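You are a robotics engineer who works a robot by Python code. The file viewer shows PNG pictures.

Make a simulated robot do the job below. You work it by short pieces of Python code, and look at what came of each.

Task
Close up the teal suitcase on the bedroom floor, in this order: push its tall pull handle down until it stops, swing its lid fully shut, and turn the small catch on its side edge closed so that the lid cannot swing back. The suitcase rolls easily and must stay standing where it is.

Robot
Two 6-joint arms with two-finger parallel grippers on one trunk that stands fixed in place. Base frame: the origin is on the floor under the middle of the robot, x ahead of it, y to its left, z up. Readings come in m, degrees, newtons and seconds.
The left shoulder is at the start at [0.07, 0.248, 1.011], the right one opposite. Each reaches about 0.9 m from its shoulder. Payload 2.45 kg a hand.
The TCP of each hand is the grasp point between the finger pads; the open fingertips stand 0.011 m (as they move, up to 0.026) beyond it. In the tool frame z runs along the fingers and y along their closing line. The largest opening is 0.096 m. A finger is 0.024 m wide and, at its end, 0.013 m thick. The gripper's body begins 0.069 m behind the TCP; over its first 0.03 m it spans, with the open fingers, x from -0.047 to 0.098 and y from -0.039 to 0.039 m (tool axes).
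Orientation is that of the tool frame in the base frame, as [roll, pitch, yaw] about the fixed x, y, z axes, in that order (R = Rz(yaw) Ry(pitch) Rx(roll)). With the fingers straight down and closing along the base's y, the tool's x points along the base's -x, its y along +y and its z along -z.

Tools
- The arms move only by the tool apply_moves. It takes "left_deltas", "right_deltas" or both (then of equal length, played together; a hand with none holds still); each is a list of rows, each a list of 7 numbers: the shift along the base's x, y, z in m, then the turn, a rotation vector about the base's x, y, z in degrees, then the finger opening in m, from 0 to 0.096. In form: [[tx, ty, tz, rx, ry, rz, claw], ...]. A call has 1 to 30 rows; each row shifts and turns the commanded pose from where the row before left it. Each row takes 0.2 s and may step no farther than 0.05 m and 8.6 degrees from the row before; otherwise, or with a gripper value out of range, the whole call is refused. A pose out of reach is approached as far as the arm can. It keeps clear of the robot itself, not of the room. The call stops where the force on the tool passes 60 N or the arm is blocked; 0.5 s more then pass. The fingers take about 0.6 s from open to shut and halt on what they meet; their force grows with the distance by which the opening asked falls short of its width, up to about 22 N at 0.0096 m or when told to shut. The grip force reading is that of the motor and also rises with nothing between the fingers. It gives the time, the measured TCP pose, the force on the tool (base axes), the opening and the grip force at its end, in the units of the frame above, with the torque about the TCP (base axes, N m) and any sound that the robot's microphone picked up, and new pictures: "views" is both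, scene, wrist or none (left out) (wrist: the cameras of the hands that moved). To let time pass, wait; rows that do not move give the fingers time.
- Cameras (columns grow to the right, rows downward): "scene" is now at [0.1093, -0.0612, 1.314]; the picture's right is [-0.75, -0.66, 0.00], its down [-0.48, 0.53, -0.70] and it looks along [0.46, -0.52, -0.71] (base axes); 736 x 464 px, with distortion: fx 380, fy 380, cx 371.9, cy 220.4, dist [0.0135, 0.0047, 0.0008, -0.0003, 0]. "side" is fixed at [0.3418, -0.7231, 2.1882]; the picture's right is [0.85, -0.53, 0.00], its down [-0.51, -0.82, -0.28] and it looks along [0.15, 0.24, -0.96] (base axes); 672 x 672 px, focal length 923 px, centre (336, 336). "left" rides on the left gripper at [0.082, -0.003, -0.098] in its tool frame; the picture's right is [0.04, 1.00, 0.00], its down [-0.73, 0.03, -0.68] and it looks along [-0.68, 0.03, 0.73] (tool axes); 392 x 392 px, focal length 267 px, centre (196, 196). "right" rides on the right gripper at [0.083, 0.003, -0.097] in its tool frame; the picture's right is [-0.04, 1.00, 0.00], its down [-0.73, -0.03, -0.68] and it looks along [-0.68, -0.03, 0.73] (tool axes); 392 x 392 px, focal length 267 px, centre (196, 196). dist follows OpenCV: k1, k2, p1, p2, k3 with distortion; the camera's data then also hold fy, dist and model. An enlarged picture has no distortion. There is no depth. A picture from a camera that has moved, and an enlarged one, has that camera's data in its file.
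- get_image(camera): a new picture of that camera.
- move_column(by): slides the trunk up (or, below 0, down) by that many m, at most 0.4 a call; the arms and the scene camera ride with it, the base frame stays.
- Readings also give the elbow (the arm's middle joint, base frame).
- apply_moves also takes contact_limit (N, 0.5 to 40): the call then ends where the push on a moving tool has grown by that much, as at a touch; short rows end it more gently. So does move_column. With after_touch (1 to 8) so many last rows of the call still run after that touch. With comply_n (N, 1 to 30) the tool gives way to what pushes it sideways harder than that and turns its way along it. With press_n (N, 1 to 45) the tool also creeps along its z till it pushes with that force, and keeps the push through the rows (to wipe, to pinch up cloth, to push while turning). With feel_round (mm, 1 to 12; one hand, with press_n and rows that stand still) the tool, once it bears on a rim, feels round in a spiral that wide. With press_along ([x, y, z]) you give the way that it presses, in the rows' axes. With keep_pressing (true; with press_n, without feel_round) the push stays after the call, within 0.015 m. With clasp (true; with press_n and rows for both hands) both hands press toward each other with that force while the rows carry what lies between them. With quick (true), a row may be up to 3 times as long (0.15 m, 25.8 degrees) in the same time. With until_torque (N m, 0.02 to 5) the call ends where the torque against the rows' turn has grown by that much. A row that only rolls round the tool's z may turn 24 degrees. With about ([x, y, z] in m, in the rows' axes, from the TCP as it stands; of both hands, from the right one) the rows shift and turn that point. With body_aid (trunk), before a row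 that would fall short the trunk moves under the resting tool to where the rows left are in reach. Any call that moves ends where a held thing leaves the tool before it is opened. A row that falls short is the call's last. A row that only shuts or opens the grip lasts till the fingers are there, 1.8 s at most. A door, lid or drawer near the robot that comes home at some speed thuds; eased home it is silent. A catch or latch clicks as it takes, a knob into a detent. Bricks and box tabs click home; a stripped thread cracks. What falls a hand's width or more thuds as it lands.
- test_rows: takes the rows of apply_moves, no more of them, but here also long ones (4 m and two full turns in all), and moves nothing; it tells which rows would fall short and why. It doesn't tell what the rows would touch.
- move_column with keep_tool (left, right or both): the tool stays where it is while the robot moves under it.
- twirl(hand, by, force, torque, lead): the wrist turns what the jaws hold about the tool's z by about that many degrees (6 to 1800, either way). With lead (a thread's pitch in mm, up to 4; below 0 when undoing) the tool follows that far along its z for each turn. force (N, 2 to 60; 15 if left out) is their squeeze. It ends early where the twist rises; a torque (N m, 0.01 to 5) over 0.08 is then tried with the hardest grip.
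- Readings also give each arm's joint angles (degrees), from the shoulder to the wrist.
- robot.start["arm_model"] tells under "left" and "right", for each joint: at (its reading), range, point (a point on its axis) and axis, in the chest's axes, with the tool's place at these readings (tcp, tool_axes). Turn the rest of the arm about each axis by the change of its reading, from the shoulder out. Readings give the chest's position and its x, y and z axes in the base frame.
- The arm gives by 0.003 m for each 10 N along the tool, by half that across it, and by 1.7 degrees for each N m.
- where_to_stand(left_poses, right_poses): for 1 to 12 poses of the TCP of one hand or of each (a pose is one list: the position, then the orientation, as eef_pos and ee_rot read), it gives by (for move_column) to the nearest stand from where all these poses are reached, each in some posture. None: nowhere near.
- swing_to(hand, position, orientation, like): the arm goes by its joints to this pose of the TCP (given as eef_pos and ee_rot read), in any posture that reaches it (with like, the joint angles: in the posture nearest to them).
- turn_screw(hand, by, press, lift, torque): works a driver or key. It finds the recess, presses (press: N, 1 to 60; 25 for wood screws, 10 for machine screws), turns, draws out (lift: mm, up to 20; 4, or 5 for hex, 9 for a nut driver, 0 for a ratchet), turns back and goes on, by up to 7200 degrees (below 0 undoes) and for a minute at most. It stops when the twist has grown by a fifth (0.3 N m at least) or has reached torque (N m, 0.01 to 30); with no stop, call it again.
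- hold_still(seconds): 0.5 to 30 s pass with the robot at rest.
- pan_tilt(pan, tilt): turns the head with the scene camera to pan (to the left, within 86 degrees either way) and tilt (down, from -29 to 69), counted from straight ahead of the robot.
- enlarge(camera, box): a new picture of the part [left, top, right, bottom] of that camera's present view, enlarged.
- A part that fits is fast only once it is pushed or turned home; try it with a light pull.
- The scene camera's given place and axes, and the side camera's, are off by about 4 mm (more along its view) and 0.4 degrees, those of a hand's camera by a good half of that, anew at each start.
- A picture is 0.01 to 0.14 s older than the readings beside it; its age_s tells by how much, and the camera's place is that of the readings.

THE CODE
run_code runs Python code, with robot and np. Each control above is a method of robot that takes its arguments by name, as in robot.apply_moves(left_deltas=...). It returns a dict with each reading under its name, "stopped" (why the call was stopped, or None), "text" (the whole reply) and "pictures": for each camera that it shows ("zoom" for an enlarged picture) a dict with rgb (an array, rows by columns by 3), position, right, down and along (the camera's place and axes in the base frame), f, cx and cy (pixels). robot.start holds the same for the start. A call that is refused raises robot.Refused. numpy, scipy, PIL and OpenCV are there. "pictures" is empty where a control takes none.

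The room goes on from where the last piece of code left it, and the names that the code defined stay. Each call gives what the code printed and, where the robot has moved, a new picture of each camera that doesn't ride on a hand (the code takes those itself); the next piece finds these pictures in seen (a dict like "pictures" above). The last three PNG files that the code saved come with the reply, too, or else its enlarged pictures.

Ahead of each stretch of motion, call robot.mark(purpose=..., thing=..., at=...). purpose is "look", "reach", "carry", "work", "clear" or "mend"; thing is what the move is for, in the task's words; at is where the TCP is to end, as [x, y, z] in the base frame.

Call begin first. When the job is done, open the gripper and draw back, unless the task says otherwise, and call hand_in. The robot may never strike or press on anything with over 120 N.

Request:
begin()

```text
The code runs in /workdir/runs/start0.
time: 0.0
left_eef_pos: [0.5651, 0.2484, 1.2643]
left_ee_rot: [180.0, -0.2, -179.9]
left_force: [-0.1, -0.3, -0.5]
left_wrist_torque: [-0.03, 0.03, -0.04]
left_grip_width: 0.0959
left_grip_force: 0.0
left_joint angles: [149.5, 0.0, 0.0, 35.5, 0.0, -113.9, 0.0]
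left_elbow: [0.2866, 0.2464, 1.3178]
right_eef_pos: [0.5642, -0.2473, 1.1899]
right_ee_rot: [180.0, 0.0, 180.0]
right_force: [-0.5, 0.5, -0.5]
right_wrist_torque: [0.0, 0.01, -0.04]
right_grip_width: 0.0961
right_grip_force: 0.1
right_joint angles: [156.0, 0.0, 0.0, 61.4, 0.0, -94.4, 0.0]
right_elbow: [0.2515, -0.2505, 1.341]
trunk travel left (down, up): [-0.496, 0.344]
chest position: [0.0041, -0.0006, 1.0103]
chest axes: [[1.0, 0.0, -0.0037], [0.0, 1.0, 0.0], [0.0037, 0.0, 1.0]]
head pan, tilt: [-48.4, 45.5]
at 0 s; pictures: scene, side
```

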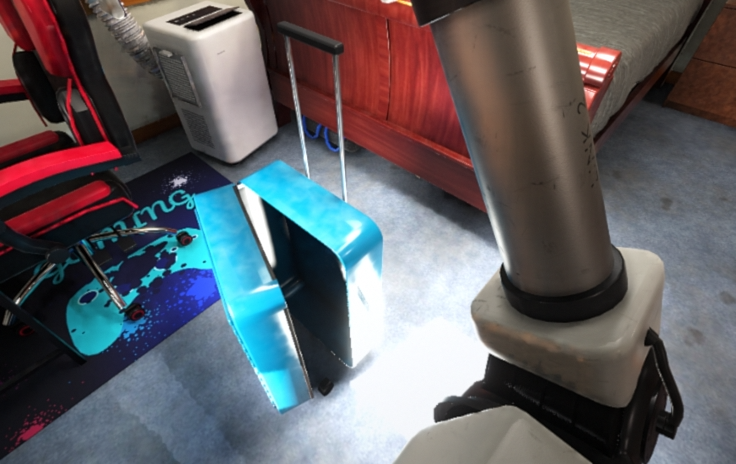

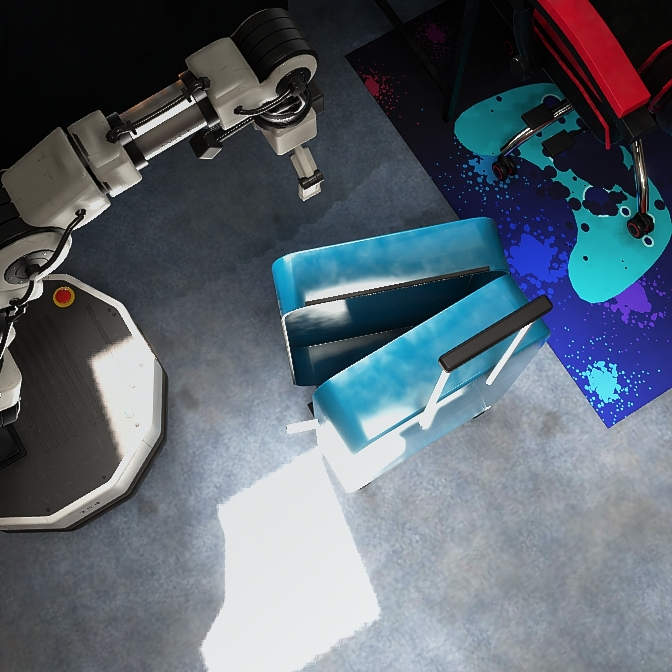

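```python
from PIL import Image
import json
print(robot.start.keys())
print(robot.start['arm_model'])
for k,p in robot.start['pictures'].items():
    print(k,{a:b for a,b in p.items() if a!='rgb'})
S0=robot.start['pictures']
z1=robot.enlarge(camera='side',box=[250,190,570,510])
z2=robot.enlarge(camera='scene',box=[160,130,460,430])
z3=robot.enlarge(camera='side',box=[270,360,390,480])
for z in (z1,z2,z3):
    print({a:b for a,b in z['pictures']['zoom'].items() if a!='rgb'}, z['pictures']['zoom']['rgb'].shape)
```

```text
dict_keys(['stopped', 'text', 'time', 'left_eef_pos', 'left_ee_rot', 'left_force', 'left_wrist_torque', 'left_grip_width', 'left_grip_force', 'left_joint angles', 'left_elbow', 'right_eef_pos', 'right_ee_rot', 'right_force', 'right_wrist_torque', 'right_grip_width', 'right_grip_force', 'right_joint angles', 'right_elbow', 'trunk travel left (down, up)', 'chest position', 'chest axes', 'head pan, tilt', 'pictures', 'arm_model'])
{'left': {'at': [149.54, 0.0, 0.0, 35.47, 0.0, -113.92, 0.0], 'range': [[-66.0, 170.0], [-23.0, 147.0], [0.0, 0.0], [2.0, 144.0], [-164.0, 164.0], [-115.0, 115.0], [-172.0, 172.0]], 'point': [[0.0662, 0.1759, 0.0005], [0.0662, 0.2482, 0.0005], [0.123, 0.2483, 0.0979], [0.2823, 0.2483, 0.3095], [0.3603, 0.2483, 0.3787], [0.5532, 0.2483, 0.4658], [0.5535, 0.2483, 0.4108]], 'axis': [[0.0, -1.0, 0.0], [-0.8639, 0.0, 0.5036], [0.0, 0.0, 0.0], [0.0, 1.0, -0.0001], [-0.9115, -0.0001, -0.4113], [0.0001, -1.0, 0.0], [-0.0064, 0.0, 1.0]], 'slides': [False, False, False, False, False, False, False], 'tcp': [0.5545, 0.2483, 0.2592], 'tool_axes': [[-1.0, -0.0001, -0.0064], [-0.0001, 1.0, 0.0], [0.0064, 0.0, -1.0]]}, 'right': {'at': [156.05, 0.01, 0.0, 61.42, 0.0, -94.43, 0.0], 'range': [[-66.0, 170.0], [-23.0, 147.0], [0.0, 0.0], [2.0, 144.0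], [-164.0, 164.0], [-115.0, 115.0], [-172.0, 172.0]], 'point': [[0.0662, -0.1759, 0.0005], [0.0662, -0.2482, 0.0005], [0.1116, -0.2482, 0.1037], [0.2459, -0.2482, 0.332], [0.3425, -0.2483, 0.3713], [0.5534, -0.2483, 0.3891], [0.5537, -0.2483, 0.3342]], 'axis': [[0.0, -1.0, 0.0], [0.9154, 0.0, -0.4026], [0.0, 0.0, 0.0], [0.0, 1.0, 0.0001], [0.9964, 0.0, 0.0844], [0.0, -1.0, -0.0001], [0.0071, 0.0001, -1.0]], 'slides': [False, False, False, False, False, False, False], 'tcp': [0.5548, -0.2482, 0.1826], 'tool_axes': [[-1.0, 0.0001, -0.0071], [0.0001, 1.0, 0.0001], [0.0071, 0.0001, -1.0]]}}
scene {'position': array([ 0.1093, -0.0612,  1.314 ]), 'right': array([-0.7479, -0.6638,  0.0028]), 'down': array([-0.4759,  0.5333, -0.6994]), 'along': array([ 0.4628, -0.5244, -0.7147]), 'f': 380.0, 'cx': 371.9, 'cy': 220.4, 'fy': 380.0, 'dist': array([ 0.0135,  0.0047,  0.0008, -0.0003,  0.    ]), 'model': 'radial', 'age_s': 0.032}
right {'position': array([ 0.482 , -0.2453,  1.2866]), 'right': array([4.080e-02, 9.992e-01, 9.000e-04]), 'down': array([ 0.7356, -0.0308,  0.6768]), 'along': array([ 0.6762, -0.0269, -0.7362]), 'f': 266.7, 'cx': 196.0, 'cy': 196.0, 'age_s': 0.035}
left {'position': array([0.4804, 0.2464, 1.3633]), 'right': array([-3.980e-02,  9.992e-01, -4.000e-04]), 'down': array([0.7347, 0.0295, 0.6778]), 'along': array([ 0.6772,  0.0267, -0.7353]), 'f': 266.7, 'cx': 196.0, 'cy': 196.0, 'age_s': 0.045}
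side {'position': array([ 0.3418, -0.7231,  2.1882]), 'right': array([ 0.8501, -0.5266,  0.    ]), 'down': array([-0.5051, -0.8155, -0.2826]), 'along': array([ 0.1488,  0.2403, -0.9592]), 'f': 923.2, 'cx': 336.0, 'cy': 336.0, 'age_s': 0.061}
{'position': array([ 0.3418, -0.7231,  2.1882]), 'right': array([ 0.8501, -0.5266,  0.    ]), 'down': array([-0.5051, -0.8155, -0.2826]), 'along': array([ 0.1488,  0.2403, -0.9592]), 'f': 1938.6, 'cx': 180.6, 'cy': 306.6, 'age_s': 0.061} (672, 672, 3)
{'position': array([ 0.1093, -0.0612,  1.314 ]), 'right': array([-0.7479, -0.6638,  0.0028]), 'down': array([-0.4759,  0.5333, -0.6994]), 'along': array([ 0.4628, -0.5244, -0.7147]), 'f': 586.4, 'cx': 462.5, 'cy': 139.3, 'age_s': 0.032} (461, 736, 3)
{'position': array([ 0.3418, -0.7231,  2.1882]), 'right': array([ 0.8501, -0.5266,  0.    ]), 'down': array([-0.5051, -0.8155, -0.2826]), 'along': array([ 0.1488,  0.2403, -0.9592]), 'f': 5169.7, 'cx': 369.6, 'cy': -134.4, 'age_s': 0.061} (672, 672, 3)
at 0 s; pictures: 002_zoom.png, 003_zoom.png, 004_zoom.png
```

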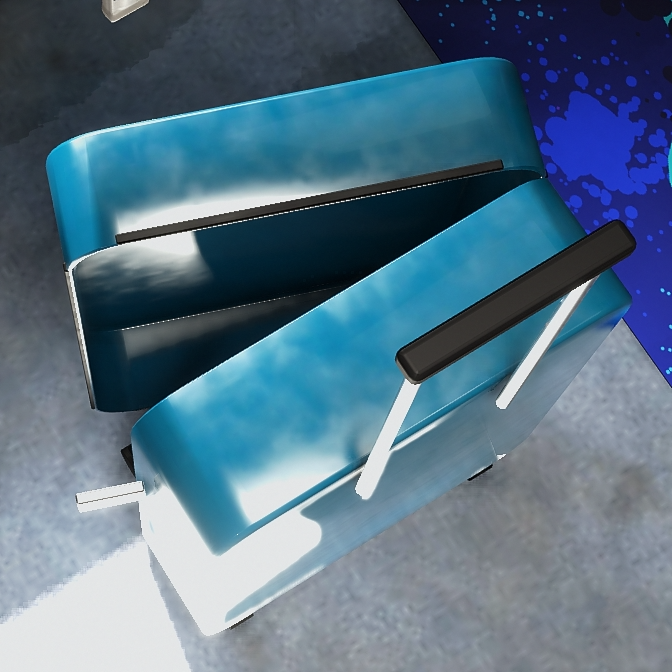

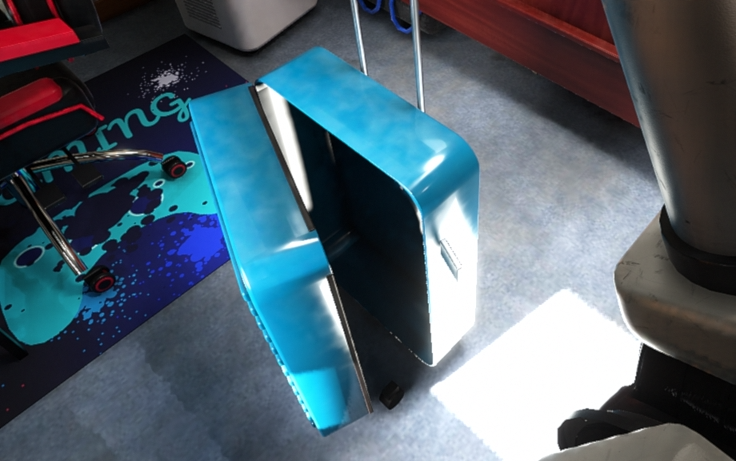

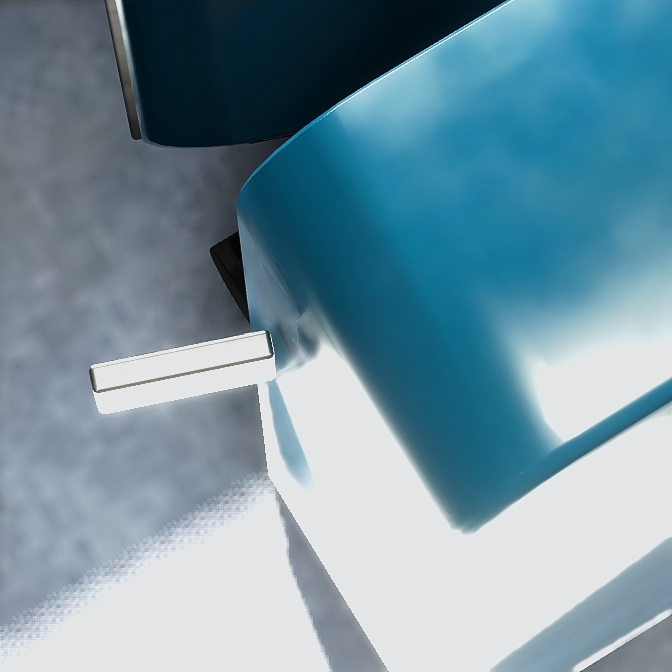

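```python
def zm(cam,box):
    return robot.enlarge(camera=cam,box=box)['pictures']['zoom']
def save(p,name,scale=1):
    im=Image.fromarray(p['rgb'])
    if scale!=1: im=im.resize((int(im.width*scale),int(im.height*scale)),Image.LANCZOS)
    im.save(name)
Z1=z1['pictures']['zoom'];Z2=z2['pictures']['zoom'];Z3=z3['pictures']['zoom']
Z4=zm('scene',[310,255,420,325])
Z5=zm('scene',[240,0,400,100])
save(Z4,'a.png');save(Z5,'b.png')
im=np.hstack([S0['left']['rgb'],S0['right']['rgb']])
Image.fromarray(im).resize((1568,784),Image.LANCZOS).save('c.png')
```

```text
at 0 s; pictures: a.png, b.png, c.png
```

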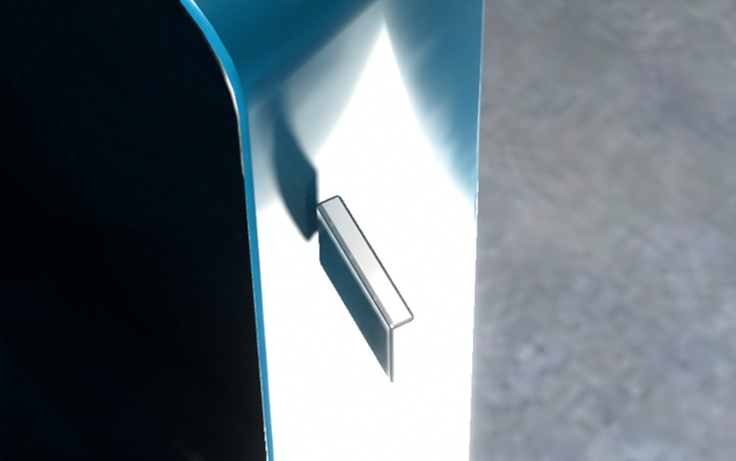

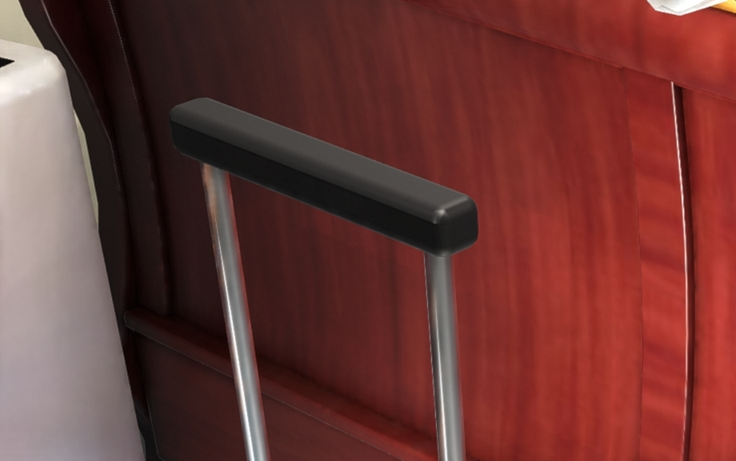

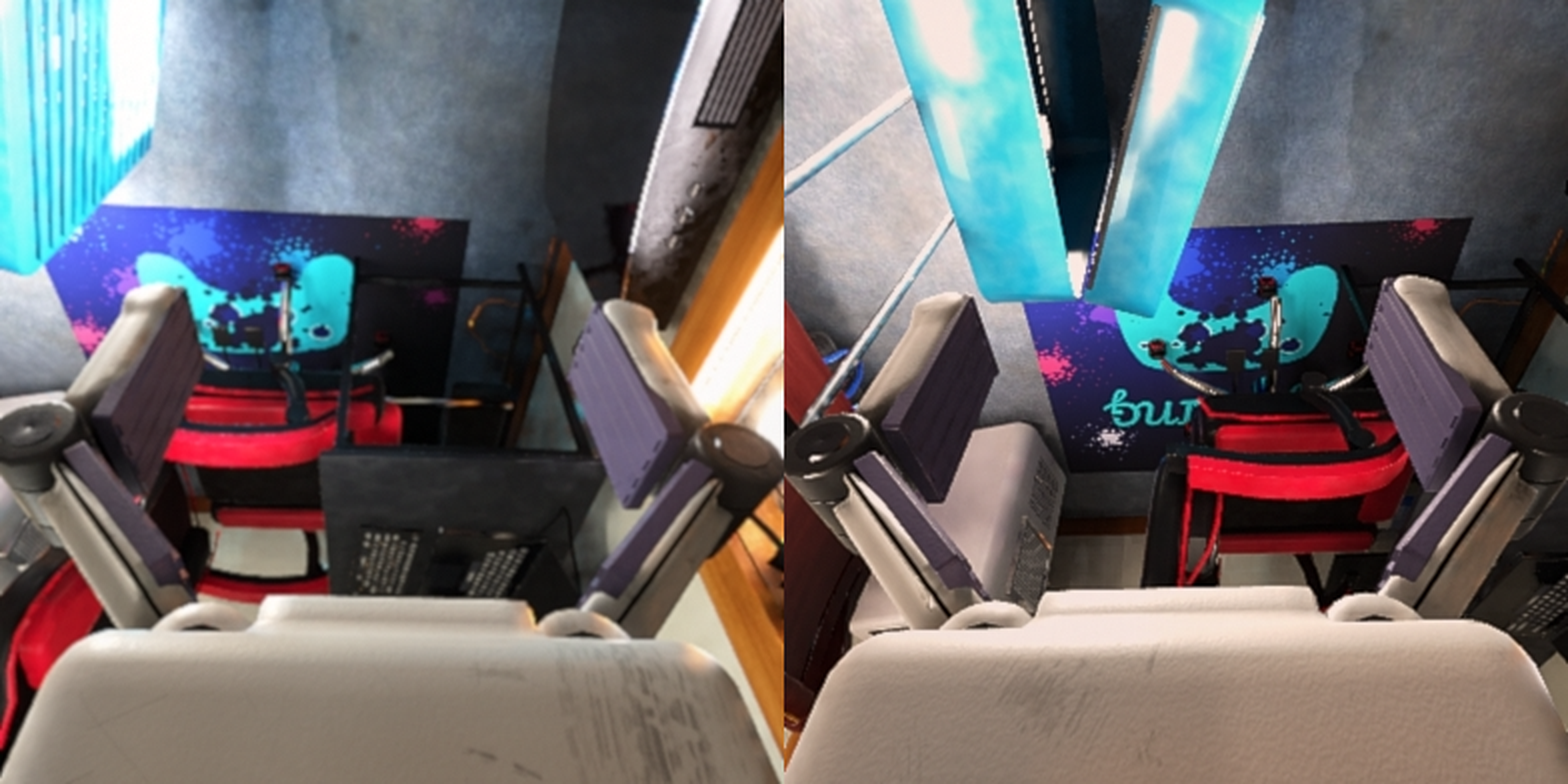

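```python
import cv2
np.set_printoptions(precision=4,suppress=True)
def ray(p,uv):
    u,v=uv
    if 'dist' in p and p['dist'] is not None:
        K=np.array([[p['f'],0,p['cx']],[0,p.get('fy',p['f']),p['cy']],[0,0,1.]])
        x,y=cv2.undistortPoints(np.array([[[u,v]]],float),K,np.array(p['dist'],float))[0,0]
    else:
        x=(u-p['cx'])/p['f'];y=(v-p['cy'])/p['f']
    d=np.array(p['along'])+x*np.array(p['right'])+y*np.array(p['down'])
    return np.array(p['position']),d/np.linalg.norm(d)
def tri(*obs):
    A=np.zeros((3,3));b=np.zeros(3);R=[]
    for p,uv in obs:
        o,d=ray(p,uv);M=np.eye(3)-np.outer(d,d);A+=M;b+=M@o;R.append((o,M))
    X=np.linalg.solve(A,b)
    return X,[round(float(np.linalg.norm(M@(X-o))),4) for o,M in R]
def atz(p,uv,z):
    o,d=ray(p,uv);return o+d*(z-o[2])/d[2]
def proj(p,X):
    X=np.array(X,float)-p['position']
    x=X@p['right']/(X@p['along']);y=X@p['down']/(X@p['along'])
    if 'dist' in p and p['dist'] is not None:
        k1,k2,p1,p2,k3=p['dist'];r2=x*x+y*y;s=1+k1*r2+k2*r2*r2+k3*r2**3
        x,y=x*s+2*p1*x*y+p2*(r2+2*x*x),y*s+p1*(r2+2*y*y)+2*p2*x*y
    return np.array([p['cx']+p['f']*x,p['cy']+p['f']*y])
print('handle')
for a,b in [((398,354),(437,213)),((415,378),(472,198)),((620,222),(172,108)),((635,245),(205,98))]:
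    print(tri((Z1,a),(Z5,b)))
print('catch')
for a,b in [((268,332),(318,207)),((272,355),(338,196)),((90,368),(392,328)),((95,391),(413,318))]:
    print(tri((Z3,a),(Z4,b)))
print('lid strip ends');
print(tri((Z1,(502,165)),(Z2,(252,88))), tri((Z1,(118,240)),(Z2,(313,230))))
print('hinge',tri((Z1,(543,178)),(Z2,(256,85))))
print('lid bottom free',tri((Z1,(93,408)),(Z2,(371,412))))
Z6=zm('side',[440,200,560,320]);Z7=zm('side',[255,235,375,355]);Z8=zm('scene',[185,145,335,240])
```

```text
handle
(array([ 0.6147, -0.5332,  1.0487]), [0.0006, 0.0006])
(array([ 0.6146, -0.5516,  1.0493]), [0.001, 0.001])
(array([ 0.7782, -0.5356,  1.0497]), [0.0009, 0.0009])
(array([ 0.7773, -0.5527,  1.0497]), [0.001, 0.001])
catch
(array([ 0.4834, -0.4303,  0.5529]), [0.0024, 0.0024])
(array([ 0.4804, -0.4377,  0.5548]), [0.0024, 0.0024])
(array([ 0.4289, -0.4103,  0.5539]), [0.0021, 0.0021])
(array([ 0.4262, -0.4177,  0.5545]), [0.0024, 0.0024])
lid strip ends
(array([ 0.8653, -0.3834,  0.6768]), [0.0034, 0.0034]) (array([ 0.5606, -0.2708,  0.6766]), [0.0027, 0.0027])
hinge (array([ 0.8968, -0.4055,  0.6515]), [0.0034, 0.0034])
lid bottom free (array([ 0.5176, -0.2566,  0.1323]), [0.0017, 0.0017])
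at 0 s; pictures: 007_zoom.png, 008_zoom.png, 009_zoom.png
```

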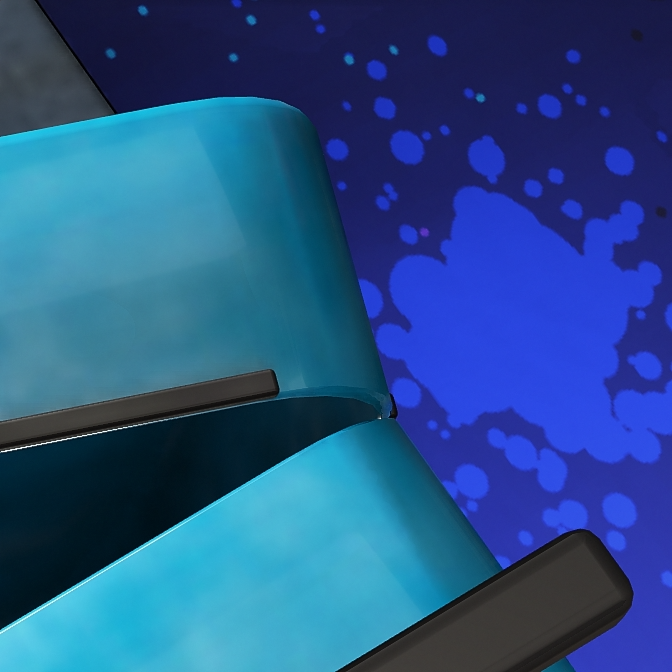

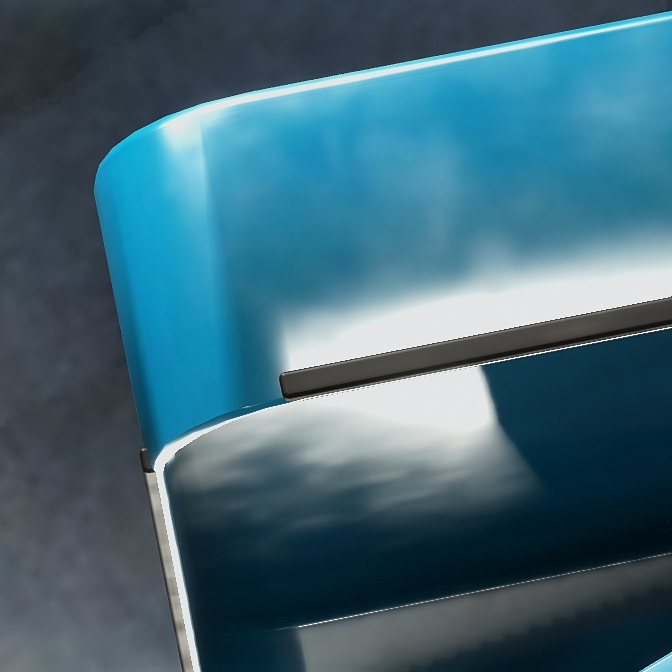

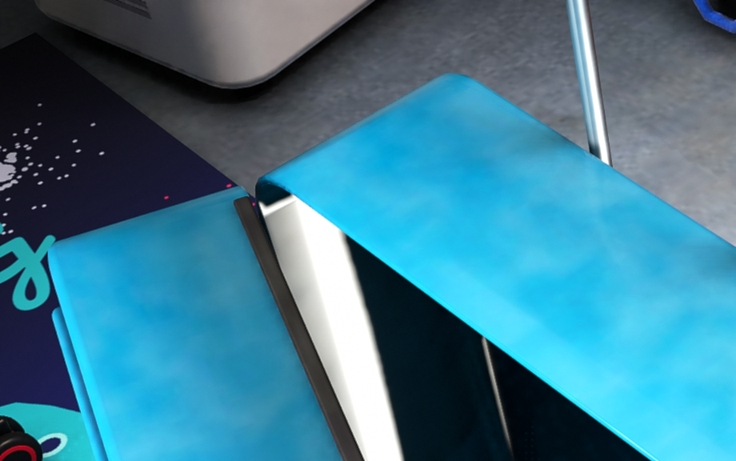

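```python
from scipy.spatial.transform import Rotation as Rot, Slerp
print('rod ends', )
for uv in [(363,495),(502,404)]:
    o,d=ray(Z1,uv); print(o+d*(-0.543-o[1])/d[1])
zt=0.674
print('lid outer top edge',[atz(Z1,uv,zt) for uv in [(90,133),(280,96),(470,60)]])
print('lid rim top edge',[atz(Z1,uv,zt) for uv in [(120,245),(500,169)]])
print('body rim top edge',[atz(Z1,uv,zt) for uv in [(170,396),(340,293),(510,191)]])
print('body back top edge',[atz(Z1,uv,zt) for uv in [(250,532),(440,415)]])
print('wheel',tri((Z1,(130,459)),(Z2,(392,394))), atz(Z1,(240,622),0.02),atz(Z1,(480,472),0.02))
print('hinge pin',atz(Z6,(393,405),0.63),atz(Z6,(393,405),0.65),'side strip top',atz(Z7,(146,460),0.625))
def Rlean(th,yaw=0):
    return Rot.from_euler('z',yaw,degrees=True)*Rot.from_euler('y',-th,degrees=True)*Rot.from_euler('xyz',[180,0,180],degrees=True)
print(Rlean(25).as_matrix(), Rlean(25).as_euler('xyz',degrees=True))
def pose(p,R): return [float(x) for x in p]+[float(x) for x in R.as_euler('xyz',degrees=True)]
for th in (15,20,25,30):
    print(th,robot.where_to_stand(right_poses=[pose([0.68,-0.543,1.10],Rlean(th)),pose([0.696,-0.543,1.04],Rlean(th)),pose([0.696,-0.543,0.69],Rlean(th))])['text'])
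print(robot.where_to_stand(right_poses=[pose([0.62,-0.14,0.64],Rlean(25)),pose([0.55,-0.28,0.64],Rlean(25)),pose([0.43,-0.44,0.54],Rlean(40)),pose([0.46,-0.38,0.54],Rlean(40))])['text'])
# left hand: fingers along -y
Rl=Rot.from_matrix(np.array([[0,0,1],[-1,0,0],[0,-1,0]]).T)
for y in (-0.15,-0.2,-0.25,-0.28):
    print(y,robot.where_to_stand(left_poses=[pose([0.56,y,0.55],Rl)])['text'])
```

```text
rod ends
[ 0.6321 -0.543   0.5945]
[ 0.7668 -0.543   0.6233]
lid outer top edge [array([ 0.592 , -0.1752,  0.674 ]), array([ 0.745 , -0.2308,  0.674 ]), array([ 0.8994, -0.2878,  0.674 ])]
lid rim top edge [array([ 0.5621, -0.2727,  0.674 ]), array([ 0.8653, -0.3822,  0.674 ])]
body rim top edge [array([ 0.53  , -0.4029,  0.674 ]), array([ 0.6934, -0.4024,  0.674 ]), array([ 0.8614, -0.4026,  0.674 ])]
body back top edge [array([ 0.5257, -0.5298,  0.674 ]), array([ 0.7057, -0.5302,  0.674 ])]
wheel (array([ 0.5269, -0.3171,  0.0872]), [0.0011, 0.0011]) [ 0.5417 -0.5258  0.02  ] [ 0.8644 -0.526   0.02  ]
hinge pin [ 0.9123 -0.3961  0.63  ] [ 0.9049 -0.4003  0.65  ] side strip top [ 0.5198 -0.2504  0.625 ]
[[-0.9063  0.      0.4226]
 [ 0.      1.      0.    ]
 [-0.4226  0.     -0.9063]] [180.  25. 180.]
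15 by: None
20 by: None
25 by: None
30 by: 0.1
by: 0.0
solution.py:74: UserWarning: Gimbal lock detected. Setting third angle to zero since it is not possible to uniquely determine all angles.
-0.15 by: -0.2
-0.2 by: -0.1
-0.25 by: None
-0.28 by: None
at 0 s; pictures: scene, side
```

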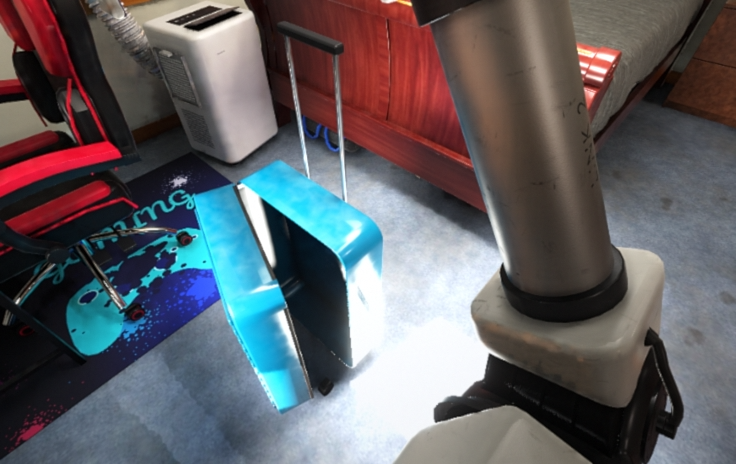

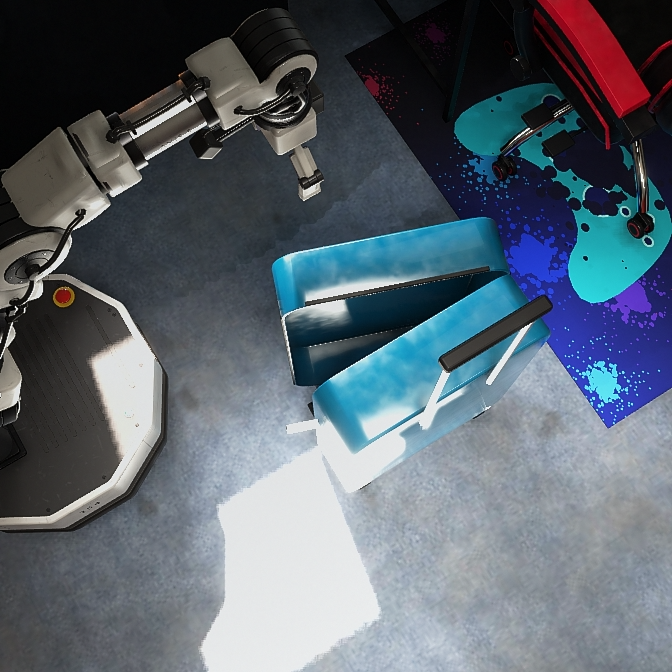

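```python
from scipy.optimize import least_squares
AM=robot.start['arm_model']['right']
def fk(q,chest=robot.start['chest position'],cax=robot.start['chest axes']):
    R=np.eye(3);t=np.zeros(3);pts=[]
    for i in range(7):
        p=np.array(AM['point'][i]);a=np.array(AM['axis'][i])
        pts.append(R@p+t)
        if np.linalg.norm(a)<0.5: continue
        Ri=Rot.from_rotvec(a/np.linalg.norm(a)*np.radians(q[i]-AM['at'][i])).as_matrix()
        t=t+R@(p-Ri@p);R=R@Ri
    C=np.array(cax).T
    tcp=R@np.array(AM['tcp'])+t
    Rt=R@np.array(AM['tool_axes']).T
    return C@tcp+chest,C@Rt,[C@p+chest for p in pts]
q0=np.array(robot.start['right_joint angles'])
print(fk(q0))
idx=[0,1,3,4,5,6]
lo=np.array([AM['range'][i][0] for i in idx]);hi=np.array([AM['range'][i][1] for i in idx])
def ik(p,R,qi,dz=0):
    ch=np.array(robot.start['chest position'])+[0,0,dz]
    def f(x):
        q=np.zeros(7);q[idx]=x
        t,Rt,_=fk(q,ch)
        return np.r_[(t-p)*10,(Rot.from_matrix(Rt)*R.inv()).as_rotvec()]
    s=least_squares(f,np.clip(np.array(qi)[idx],lo+.1,hi-.1),bounds=(lo,hi))
    q=np.zeros(7);q[idx]=s.x
    return q,np.linalg.norm(s.fun),fk(q,ch)[2]
for th in (25,30,35,40):
    q=q0;print('lean',th)
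    for p in [[0.66,-0.543,1.10],[0.696,-0.543,1.04],[0.696,-0.543,0.85],[0.696,-0.543,0.69]]:
        q,e,pts=ik(np.array(p),Rlean(th),q);print(p,np.round(q),round(e,3),pts[3],pts[5])
q=q
for p,R in [([0.62,-0.14,0.74],Rlean(30,-20)),([0.62,-0.14,0.64],Rlean(30,-20)),([0.54,-0.28,0.64],Rlean(30)),([0.43,-0.44,0.54],Rlean(40)),([0.46,-0.38,0.54],Rlean(40)),([0.46,-0.38,0.54],Rlean(55))]:
    q,e,pts=ik(np.array(p),R,q);print(p,np.round(q),round(e,3),pts[3],pts[5])
p0=np.array(robot.start['right_eef_pos'])
for th in (25,30,35):
    rows=[list(np.array([0.66,-0.543,1.10])-p0)+[0,-th,0,0.06],[0.036,0,-0.06,0,0,0,0.06],[0,0,-0.36,0,0,0,0.06]]
    print(th,robot.test_rows(right_deltas=rows)['text'])
```

```text
(array([ 0.5599, -0.2487,  1.1905]), array([[-1.    ,  0.    ,  0.0034],
       [ 0.    ,  1.    , -0.0001],
       [-0.0034, -0.0001, -1.    ]]), [array([ 0.0703, -0.1765,  1.0106]), array([ 0.0703, -0.2488,  1.0106]), array([ 0.1162, -0.2488,  1.1135]), array([ 0.2515, -0.2487,  1.3412]), array([ 0.3483, -0.2488,  1.3801]), array([ 0.5593, -0.2488,  1.397 ]), array([ 0.5594, -0.2488,  1.3421])])
lean 25
[0.66, -0.543, 1.1] [146.  30.   0.  52. -16. -66. -20.] 0.0 [ 0.28   -0.436   1.2619] [ 0.5728 -0.5431  1.2872]
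[0.696, -0.543, 1.04] [137.  29.   0.  49. -12. -61. -21.] 0.0 [ 0.3163 -0.4324  1.2296] [ 0.6088 -0.5431  1.2272]
[0.696, -0.543, 0.85] [127.  33.   0.  65. -11. -35. -24.] 0.0 [ 0.3411 -0.455   1.1728] [ 0.6088 -0.5431  1.0372]
[0.696, -0.543, 0.69] [107.  32.   0.  60.  11. -24. -41.] 0.0 [ 0.3854 -0.4462  1.0734] [ 0.6088 -0.5431  0.8772]
lean 30
[0.66, -0.543, 1.1] [149.  32.   0.  59. -18. -58. -18.] 0.0 [ 0.2597 -0.4457  1.2705] [ 0.5568 -0.5431  1.2789]
[0.696, -0.543, 1.04] [141.  31.   0.  57. -13. -52. -21.] 0.0 [ 0.2977 -0.4419  1.2412] [ 0.5928 -0.5431  1.2189]
[0.696, -0.543, 0.85] [129.  35.   0.  70. -11. -28. -25.] 0.0 [ 0.3297 -0.4647  1.1787] [ 0.5928 -0.5431  1.0289]
[0.696, -0.543, 0.69] [108.  33.   0.  64.  22. -17. -54.] 0.0 [ 0.3793 -0.4537  1.0792] [ 0.5928 -0.5432  0.8689]
lean 35
[0.66, -0.543, 1.1] [153.  33.   0.  65. -20. -50. -17.] 0.0 [ 0.2413 -0.4559  1.2753] [ 0.5416 -0.5431  1.2692]
[0.696, -0.543, 1.04] [144.  33.   0.  63. -15. -44. -21.] 0.0 [ 0.2811 -0.4517  1.2484] [ 0.5776 -0.5431  1.2092]
[0.696, -0.543, 0.85] [130.  37.   0.  74.  -9. -20. -28.] 0.0 [ 0.3193 -0.4744  1.1817] [ 0.5776 -0.5431  1.0192]
[0.696, -0.543, 0.69] [109.  34.   0.  68.  46. -13. -79.] 0.0 [ 0.3739 -0.4608  1.0818] [ 0.5776 -0.5432  0.8592]
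lean 40
[0.66, -0.543, 1.1] [156.  35.   0.  71. -22. -43. -16.] 0.0 [ 0.2246 -0.4665  1.2769] [ 0.5273 -0.5431  1.2582]
[0.696, -0.543, 1.04] [147.  35.   0.  68. -16. -37. -21.] 0.0 [ 0.2662 -0.4618  1.2523] [ 0.5633 -0.5431  1.1982]
[0.696, -0.543, 0.85] [132.  39.   0.  78.  -4. -13. -34.] 0.0 [ 0.3102 -0.4838  1.1821] [ 0.5633 -0.5431  1.0082]
[0.696, -0.543, 0.69] [ 109.   36.    0.   71.   81.  -12. -115.] 0.0 [ 0.3694 -0.4671  1.0816] [ 0.5632 -0.5432  0.8482]
[0.62, -0.14, 0.74] [126. -23.   0. 102.  79.   4. -39.] 0.049 [ 0.3675 -0.1019  1.1903] [ 0.5269 -0.1149  0.9215]
[0.62, -0.14, 0.64] [111. -22.   0.  95.  57.  14. -16.] 0.0 [ 0.4053 -0.1063  1.1087] [ 0.523  -0.1048  0.8189]
[0.54, -0.28, 0.64] [114.   7.   0. 117.  -1.  34.  -6.] 0.0 [ 0.4248 -0.2937  1.1311] [ 0.4368 -0.2801  0.8189]
[0.43, -0.44, 0.54] [ 94.  43.   0. 114. -29.  55. -20.] 0.0 [ 0.3454 -0.5064  1.0001] [ 0.2973 -0.4401  0.6982]
[0.46, -0.38, 0.54] [ 93.  29.   0. 115. -20.  60. -14.] 0.0 [ 0.401  -0.4296  0.9981] [ 0.3273 -0.3801  0.6982]
[0.46, -0.38, 0.54] [ 85.  27.   0. 113. -24.  81. -10.] 0.0 [ 0.3994 -0.4222  0.9488] [ 0.2909 -0.3801  0.6585]
25 every row is in reach
30 every row is in reach
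35 every row is in reach
at 0 s; pictures: scene, side
```

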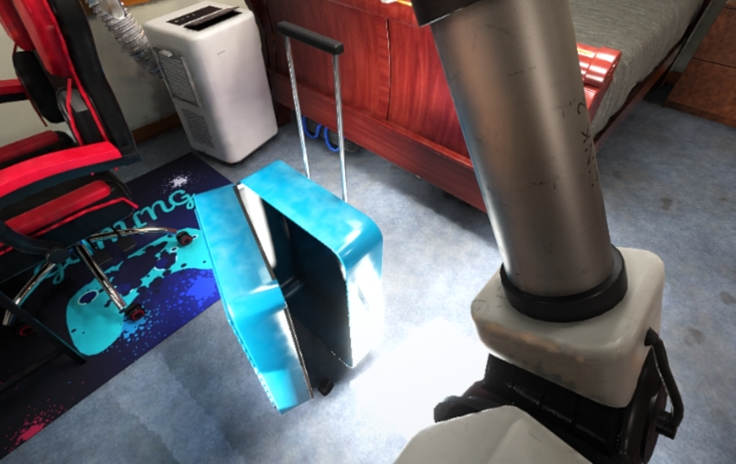

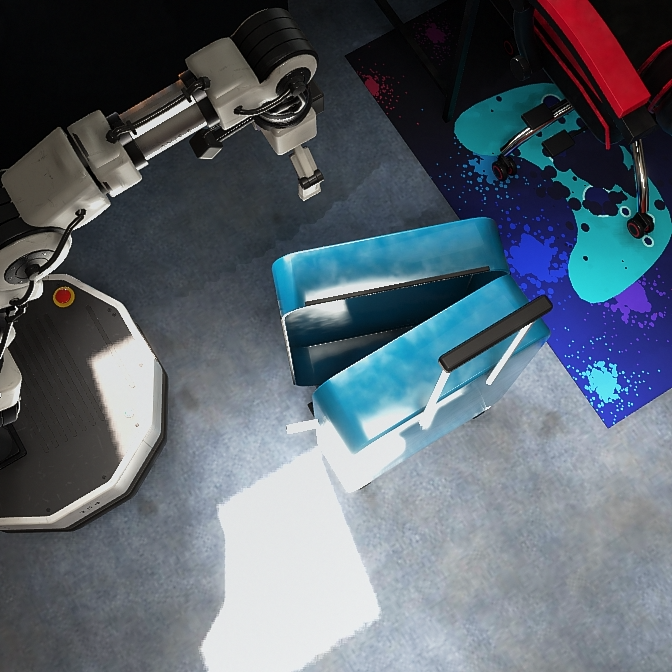

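```python
for dz in (-0.2,-0.35):
    print('dz',dz)
    q=np.array([137,29,0,49,-12,-61,-21.])
    for p,R in [([0.696,-0.543,0.69],Rlean(24)),([0.66,-0.543,0.76],Rlean(24)),([0.62,-0.35,0.76],Rlean(20)),([0.62,-0.14,0.72],Rlean(15,-10)),([0.61,-0.14,0.64],Rlean(15,-20)),([0.61,-0.14,0.64],Rlean(0,-20)),([0.61,-0.14,0.64],Rlean(25,0)),([0.54,-0.28,0.64],Rlean(15)),([0.54,-0.28,0.64],Rlean(25)),([0.43,-0.44,0.54],Rlean(25)),([0.46,-0.38,0.54],Rlean(25)),([0.43,-0.44,0.54],Rlean(40)),([0.46,-0.38,0.54],Rlean(40))]:
        q,e,pts=ik(np.array(p),R,q,dz);print(p,np.round(R.as_euler('xyz',degrees=True)),np.round(q),round(e,3),pts[3],pts[5])
for th in (18,20,22):
    rows=[list(np.array([0.66,-0.543,1.10])-p0)+[0,-th,0,0.06],[0.036,0,-0.06,0,0,0,0.06],[0,0,-0.36,0,0,0,0.06]]
    print(th,robot.test_rows(right_deltas=rows)['text'])
```

```text
dz -0.2
[0.696, -0.543, 0.69] [180.  24. 180.] [130.  33.   0.  63. -13. -41. -22.] 0.0 [ 0.3341 -0.451   0.9886] [ 0.6121 -0.5431  0.8787]
[0.66, -0.543, 0.76] [180.  24. 180.] [142.  35.   0.  69. -22. -46. -16.] 0.0 [ 0.2856 -0.4638  1.0333] [ 0.5761 -0.5431  0.9487]
[0.62, -0.35, 0.76] [180.  20. 180.] [150.  16.   0.  95. -18. -35.   3.] 0.0 [ 0.2777 -0.3496  1.1089] [ 0.5494 -0.3501  0.9541]
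[0.62, -0.14, 0.72] [180.  15. 170.] [145. -17.   0.  92.  14. -38.  12.] 0.0 [ 0.3024 -0.1361  1.0855] [ 0.5674 -0.1308  0.9195]
[0.61, -0.14, 0.64] [180.  15. 160.] [138. -20.   0.  96.  13. -28.  24.] 0.0 [ 0.3301 -0.1204  1.0518] [ 0.5598 -0.1218  0.8395]
[0.61, -0.14, 0.64] [180.   0. 160.] [132. -14.   0.  85.  13. -48.  22.] 0.0 [ 0.3597 -0.1551  1.0334] [ 0.61   -0.1401  0.8465]
[0.61, -0.14, 0.64] [180.  25. 180.] [141. -20.   0. 106.  46. -12. -28.] 0.0 [ 0.3189 -0.121   1.0636] [ 0.5228 -0.1401  0.8272]
[0.54, -0.28, 0.64] [180.  15. 180.] [145.   7.   0. 116. -18. -14.  13.] 0.0 [ 0.3107 -0.2929  1.0977] [ 0.4866 -0.2801  0.8395]
[0.54, -0.28, 0.64] [180.  25. 180.] [ 146.    8.    0.  124. -125.   -5.  118.] 0.0 [ 0.3044 -0.2996  1.1018] [ 0.4527 -0.28    0.8271]
[0.43, -0.44, 0.54] [180.  25. 180.] [ 159.   84.    0.  132. -122.  -54.   55.] 0.0 [ 0.113  -0.6226  0.8354] [ 0.3427 -0.44    0.7272]
[0.46, -0.38, 0.54] [180.  25. 180.] [ 139.   44.    0.  132. -145.  -29.  107.] 0.0 [ 0.2726 -0.5088  0.994 ] [ 0.3727 -0.38    0.7271]
[0.43, -0.44, 0.54] [180.  40. 180.] [ 156.   90.    0.  138. -147.  -59.   68.] 0.128 [ 0.0986 -0.6246  0.7979] [ 0.31   -0.4152  0.7015]
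[0.46, -0.38, 0.54] [180.  40. 180.] [ 170.  118.    0.  138. -144.  -69.   43.] 0.093 [ 0.07   -0.5798  0.63  ] [ 0.3143 -0.3935  0.6884]
dz -0.35
[0.696, -0.543, 0.69] [180.  24. 180.] [136.  29.   0.  48. -12. -63. -22.] 0.0 [ 0.3203 -0.4306  0.8766] [ 0.6121 -0.5431  0.8787]
[0.66, -0.543, 0.76] [180.  24. 180.] [144.  29.   0.  49. -15. -69. -20.] 0.0 [ 0.2865 -0.4316  0.9096] [ 0.5761 -0.5431  0.9487]
[0.62, -0.35, 0.76] [180.  20. 180.] [158.  13.   0.  79. -11. -58.  -3.] 0.0 [ 0.2391 -0.3305  0.9877] [ 0.5494 -0.3501  0.9541]
[0.62, -0.14, 0.72] [180.  15. 170.] [154. -15.   0.  78.  10. -60.  14.] 0.0 [ 0.26   -0.154   0.9723] [ 0.5674 -0.1308  0.9195]
[0.61, -0.14, 0.64] [180.  15. 160.] [151. -18.   0.  89.  11. -48.  24.] 0.0 [ 0.2708 -0.1334  0.9583] [ 0.5598 -0.1218  0.8395]
[0.61, -0.14, 0.64] [180.   0. 160.] [144. -13.   0.  76.  11. -68.  23.] 0.0 [ 0.3117 -0.1639  0.9375] [ 0.61   -0.1401  0.8465]
[0.61, -0.14, 0.64] [180.  25. 180.] [156. -18.   0.  99.  22. -32.  -5.] 0.0 [ 0.2465 -0.1339  0.9735] [ 0.5228 -0.1401  0.8272]
[0.54, -0.28, 0.64] [180.  15. 180.] [161.   6.   0. 109.  -8. -38.   3.] 0.0 [ 0.2208 -0.2871  1.0042] [ 0.4866 -0.2801  0.8395]
[0.54, -0.28, 0.64] [180.  25. 180.] [164.   7.   0. 116. -13. -23.   8.] 0.0 [ 0.2005 -0.293   1.0117] [ 0.4528 -0.2801  0.8272]
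[0.43, -0.44, 0.54] [180.  25. 180.] [170.  53.   0. 129. -86. -51.  49.] 0.216 [ 0.1404 -0.5478  0.8794] [ 0.3782 -0.4097  0.7305]
[0.46, -0.38, 0.54] [180.  25. 180.] [167.  45.   0. 133. -91. -34.  60.] 0.0 [ 0.1602 -0.5131  0.914 ] [ 0.3727 -0.38    0.7272]
[0.43, -0.44, 0.54] [180.  40. 180.] [ 170.   59.    0.  143. -125.  -60.   83.] 0.327 [ 0.1345 -0.5709  0.8458] [ 0.3222 -0.3735  0.6921]
[0.46, -0.38, 0.54] [180.  40. 180.] [ 170.   57.    0.  142. -125.  -43.   84.] 0.024 [ 0.1364 -0.5642  0.8564] [ 0.3289 -0.3753  0.698 ]
18 every row is in reach
20 every row is in reach
22 every row is in reach
at 0 s; pictures: scene, side
```

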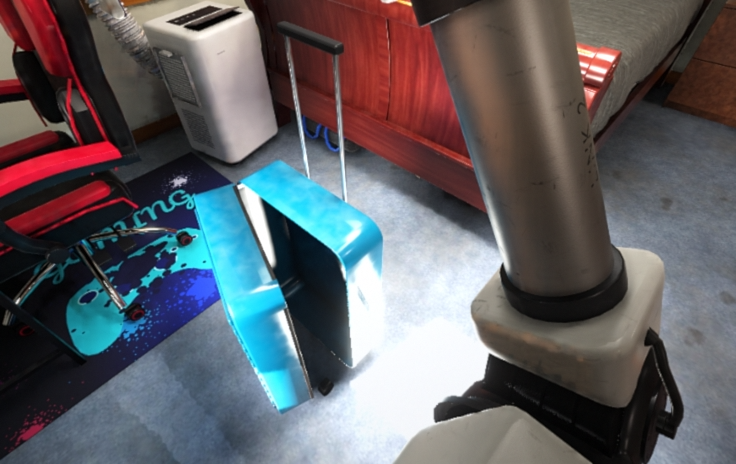

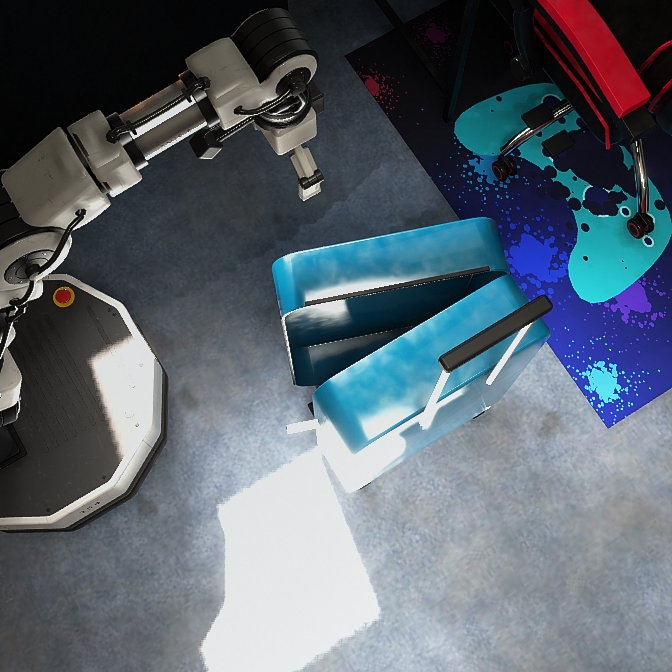

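```python
from scipy.interpolate import PchipInterpolator
last=robot.start
def cur():
    return np.array(last['right_eef_pos']),Rot.from_euler('xyz',last['right_ee_rot'],degrees=True)
def rows_from(P,Rs,G):
    return [[float(x) for x in np.r_[P[i]-P[i-1],(Rs[i]*Rs[i-1].inv()).as_rotvec(degrees=True),np.clip(G[i],0,0.096)]] for i in range(1,len(P))]
def path(wps,n,g,ease=True,start=None):
    p,R=start or cur()
    Ps=np.array([p]+[w[0] for w in wps]);Rs=Rot.concatenate([R]+[w[1] for w in wps])
    s=np.r_[0,np.cumsum(np.linalg.norm(np.diff(Ps,axis=0),axis=1)+1e-6)];s/=s[-1]
    t=np.linspace(0,1,n+1)
    if ease: t=0.25*t+0.75*(3*t**2-2*t**3)
    t=np.clip(t,0,1)
    P=PchipInterpolator(s,Ps)(t);RR=Slerp(s,Rs)(t)
    return rows_from(P,RR,[g]*(n+1))
def show(r):
    print({k:r[k] for k in ['stopped','time','right_eef_pos','right_ee_rot','right_force','right_wrist_torque','right_grip_width','right_joint angles','chest position']})
    for l in r['text'].split('\n'):
        if not l.startswith(('left_','right_','chest','trunk','head','time')): print('  >',l)
def go(rows,**kw):
    global last
    last=robot.apply_moves(right_deltas=rows,**kw);show(last);return last
tgt=[0.692,-0.543,1.098]
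rows=path([([0.66,-0.49,1.14],Rlean(21)),(tgt,Rlean(25))],13,0.0)
t=robot.test_rows(right_deltas=rows)['text'];print(t)
if 'every row' in t:
    robot.mark(purpose='reach',thing='pull handle',at=tgt)
    r=go(rows,views='wrist')
    W1=r['pictures']['right'];save(W1,'a.png',2)
    Za=zm('side',[400,230,600,430]);save(Za,'b.png')
    Zb=zm('scene',[240,0,400,100]);save(Zb,'c.png')
    for X in [[0.6147,-0.5332,1.0495],[0.6146,-0.5516,1.0495],[0.778,-0.5356,1.0495],[0.778,-0.5527,1.0495]]: print(proj(W1,X)*2)
```

```text
every row is in reach
{'stopped': None, 'time': 3.9, 'right_eef_pos': [0.689, -0.5457, 1.0974], 'right_ee_rot': [179.9, 25.1, -180.0], 'right_force': [-0.1, 0.7, 1.0], 'right_wrist_torque': [0.01, 0.01, -0.01], 'right_grip_width': 0.0001, 'right_joint angles': [138.9, 28.0, 0.0, 41.6, -11.5, -69.8, -22.0], 'chest position': [0.0041, -0.0022, 1.0114]}
  > right joints allow a turn about the tool's z of: [190.0, -150.0]
[ 450.1199 -169.9293]
[ 321.5081 -163.3758]
[419.4579 348.2091]
[379.3921 349.5396]
at 4 s; pictures: scene, side, a.png, b.png, c.png
```

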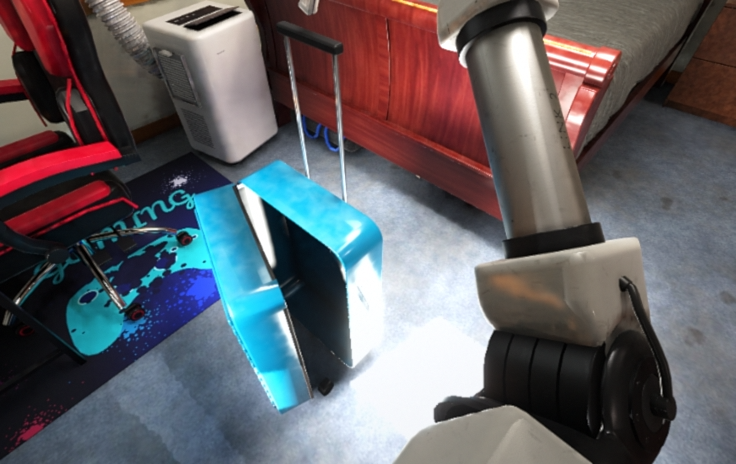

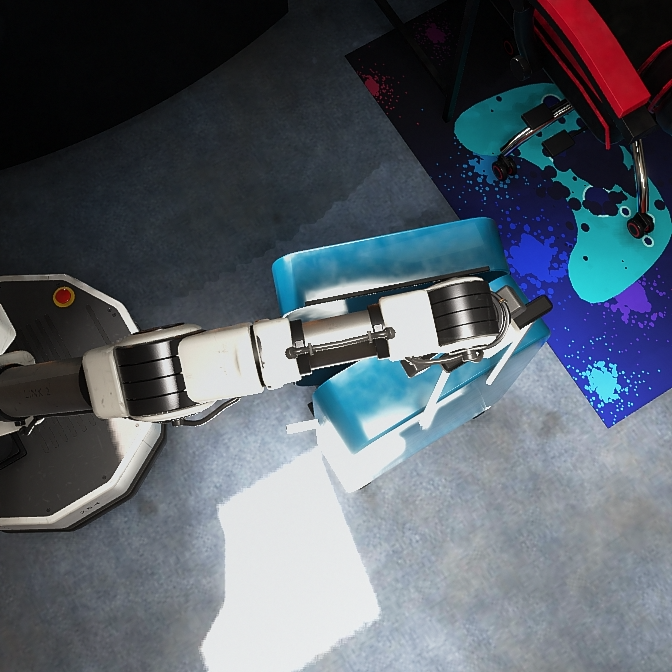

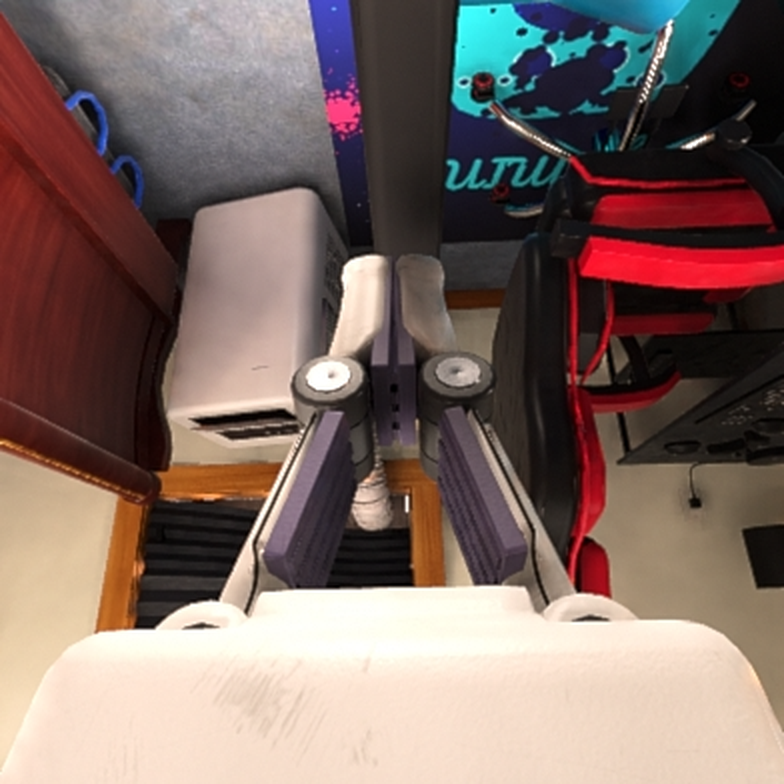

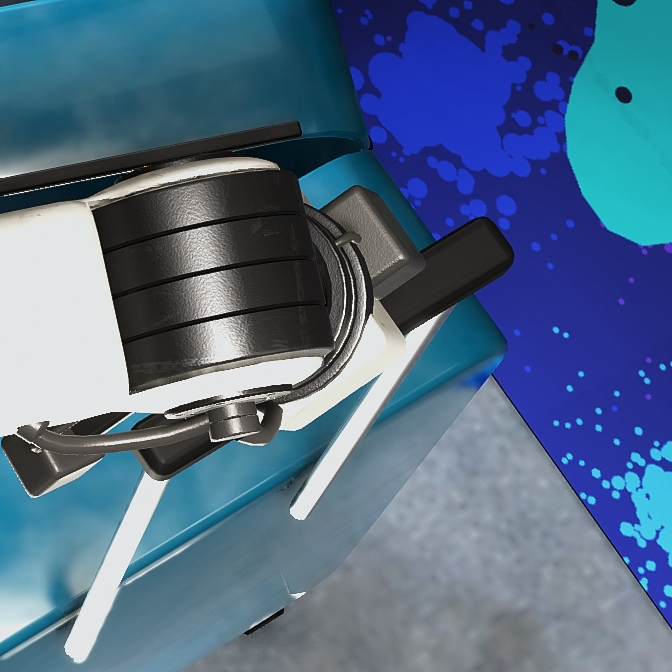

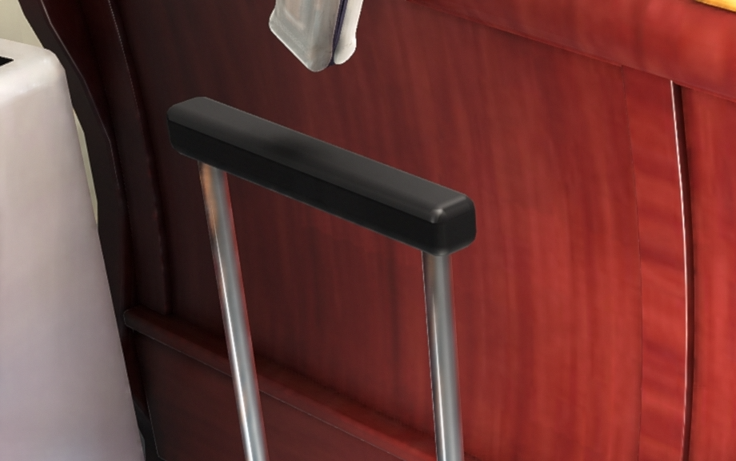

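```python
ys=[atz(W1,(u/2,v/2),1.049) for u,v in [(373,245),(441,245),(352,5),(457,5)]]
print(ys)
p,R=cur()
tip=p+R.apply([0.010,0,0.025]);print('tip',tip,proj(W1,tip)*2)
yb=np.mean([a[1] for a in ys]);print(yb)
dy=float(np.clip(yb-p[1],-0.006,0.006))
rows=[[0.002,dy/2,-0.004,0,0,0,0]]*2+[[0,0,-0.01,0,0,0,0]]*7
robot.mark(purpose='work',thing='pull handle',at=[0.693,float(yb),0.73])
r=go(rows,contact_limit=30,views='wrist')
save(r['pictures']['right'],'a.png',2)
save(zm('side',[250,190,570,510]),'b.png')
```

```text
[array([ 0.7081, -0.5506,  1.049 ]), array([ 0.7093, -0.5298,  1.049 ]), array([ 0.638 , -0.5497,  1.049 ]), array([ 0.639 , -0.5303,  1.049 ])]
tip [ 0.6905 -0.5457  1.0705] [387.9242 269.8647]
-0.5401127048497132
{'stopped': None, 'time': 7.5, 'right_eef_pos': [0.6947, -0.5381, 1.022], 'right_ee_rot': [179.9, 25.1, -180.0], 'right_force': [-0.9, -0.7, 4.6], 'right_wrist_torque': [-0.03, 0.02, 0.01], 'right_grip_width': 0.0001, 'right_joint angles': [139.0, 30.0, 0.0, 55.5, -13.9, -56.2, -20.0], 'chest position': [0.0038, -0.0019, 1.0114]}
  > right joints allow a turn about the tool's z of: [190.0, -150.0]
at 7 s; pictures: scene, side, a.png, b.png
```

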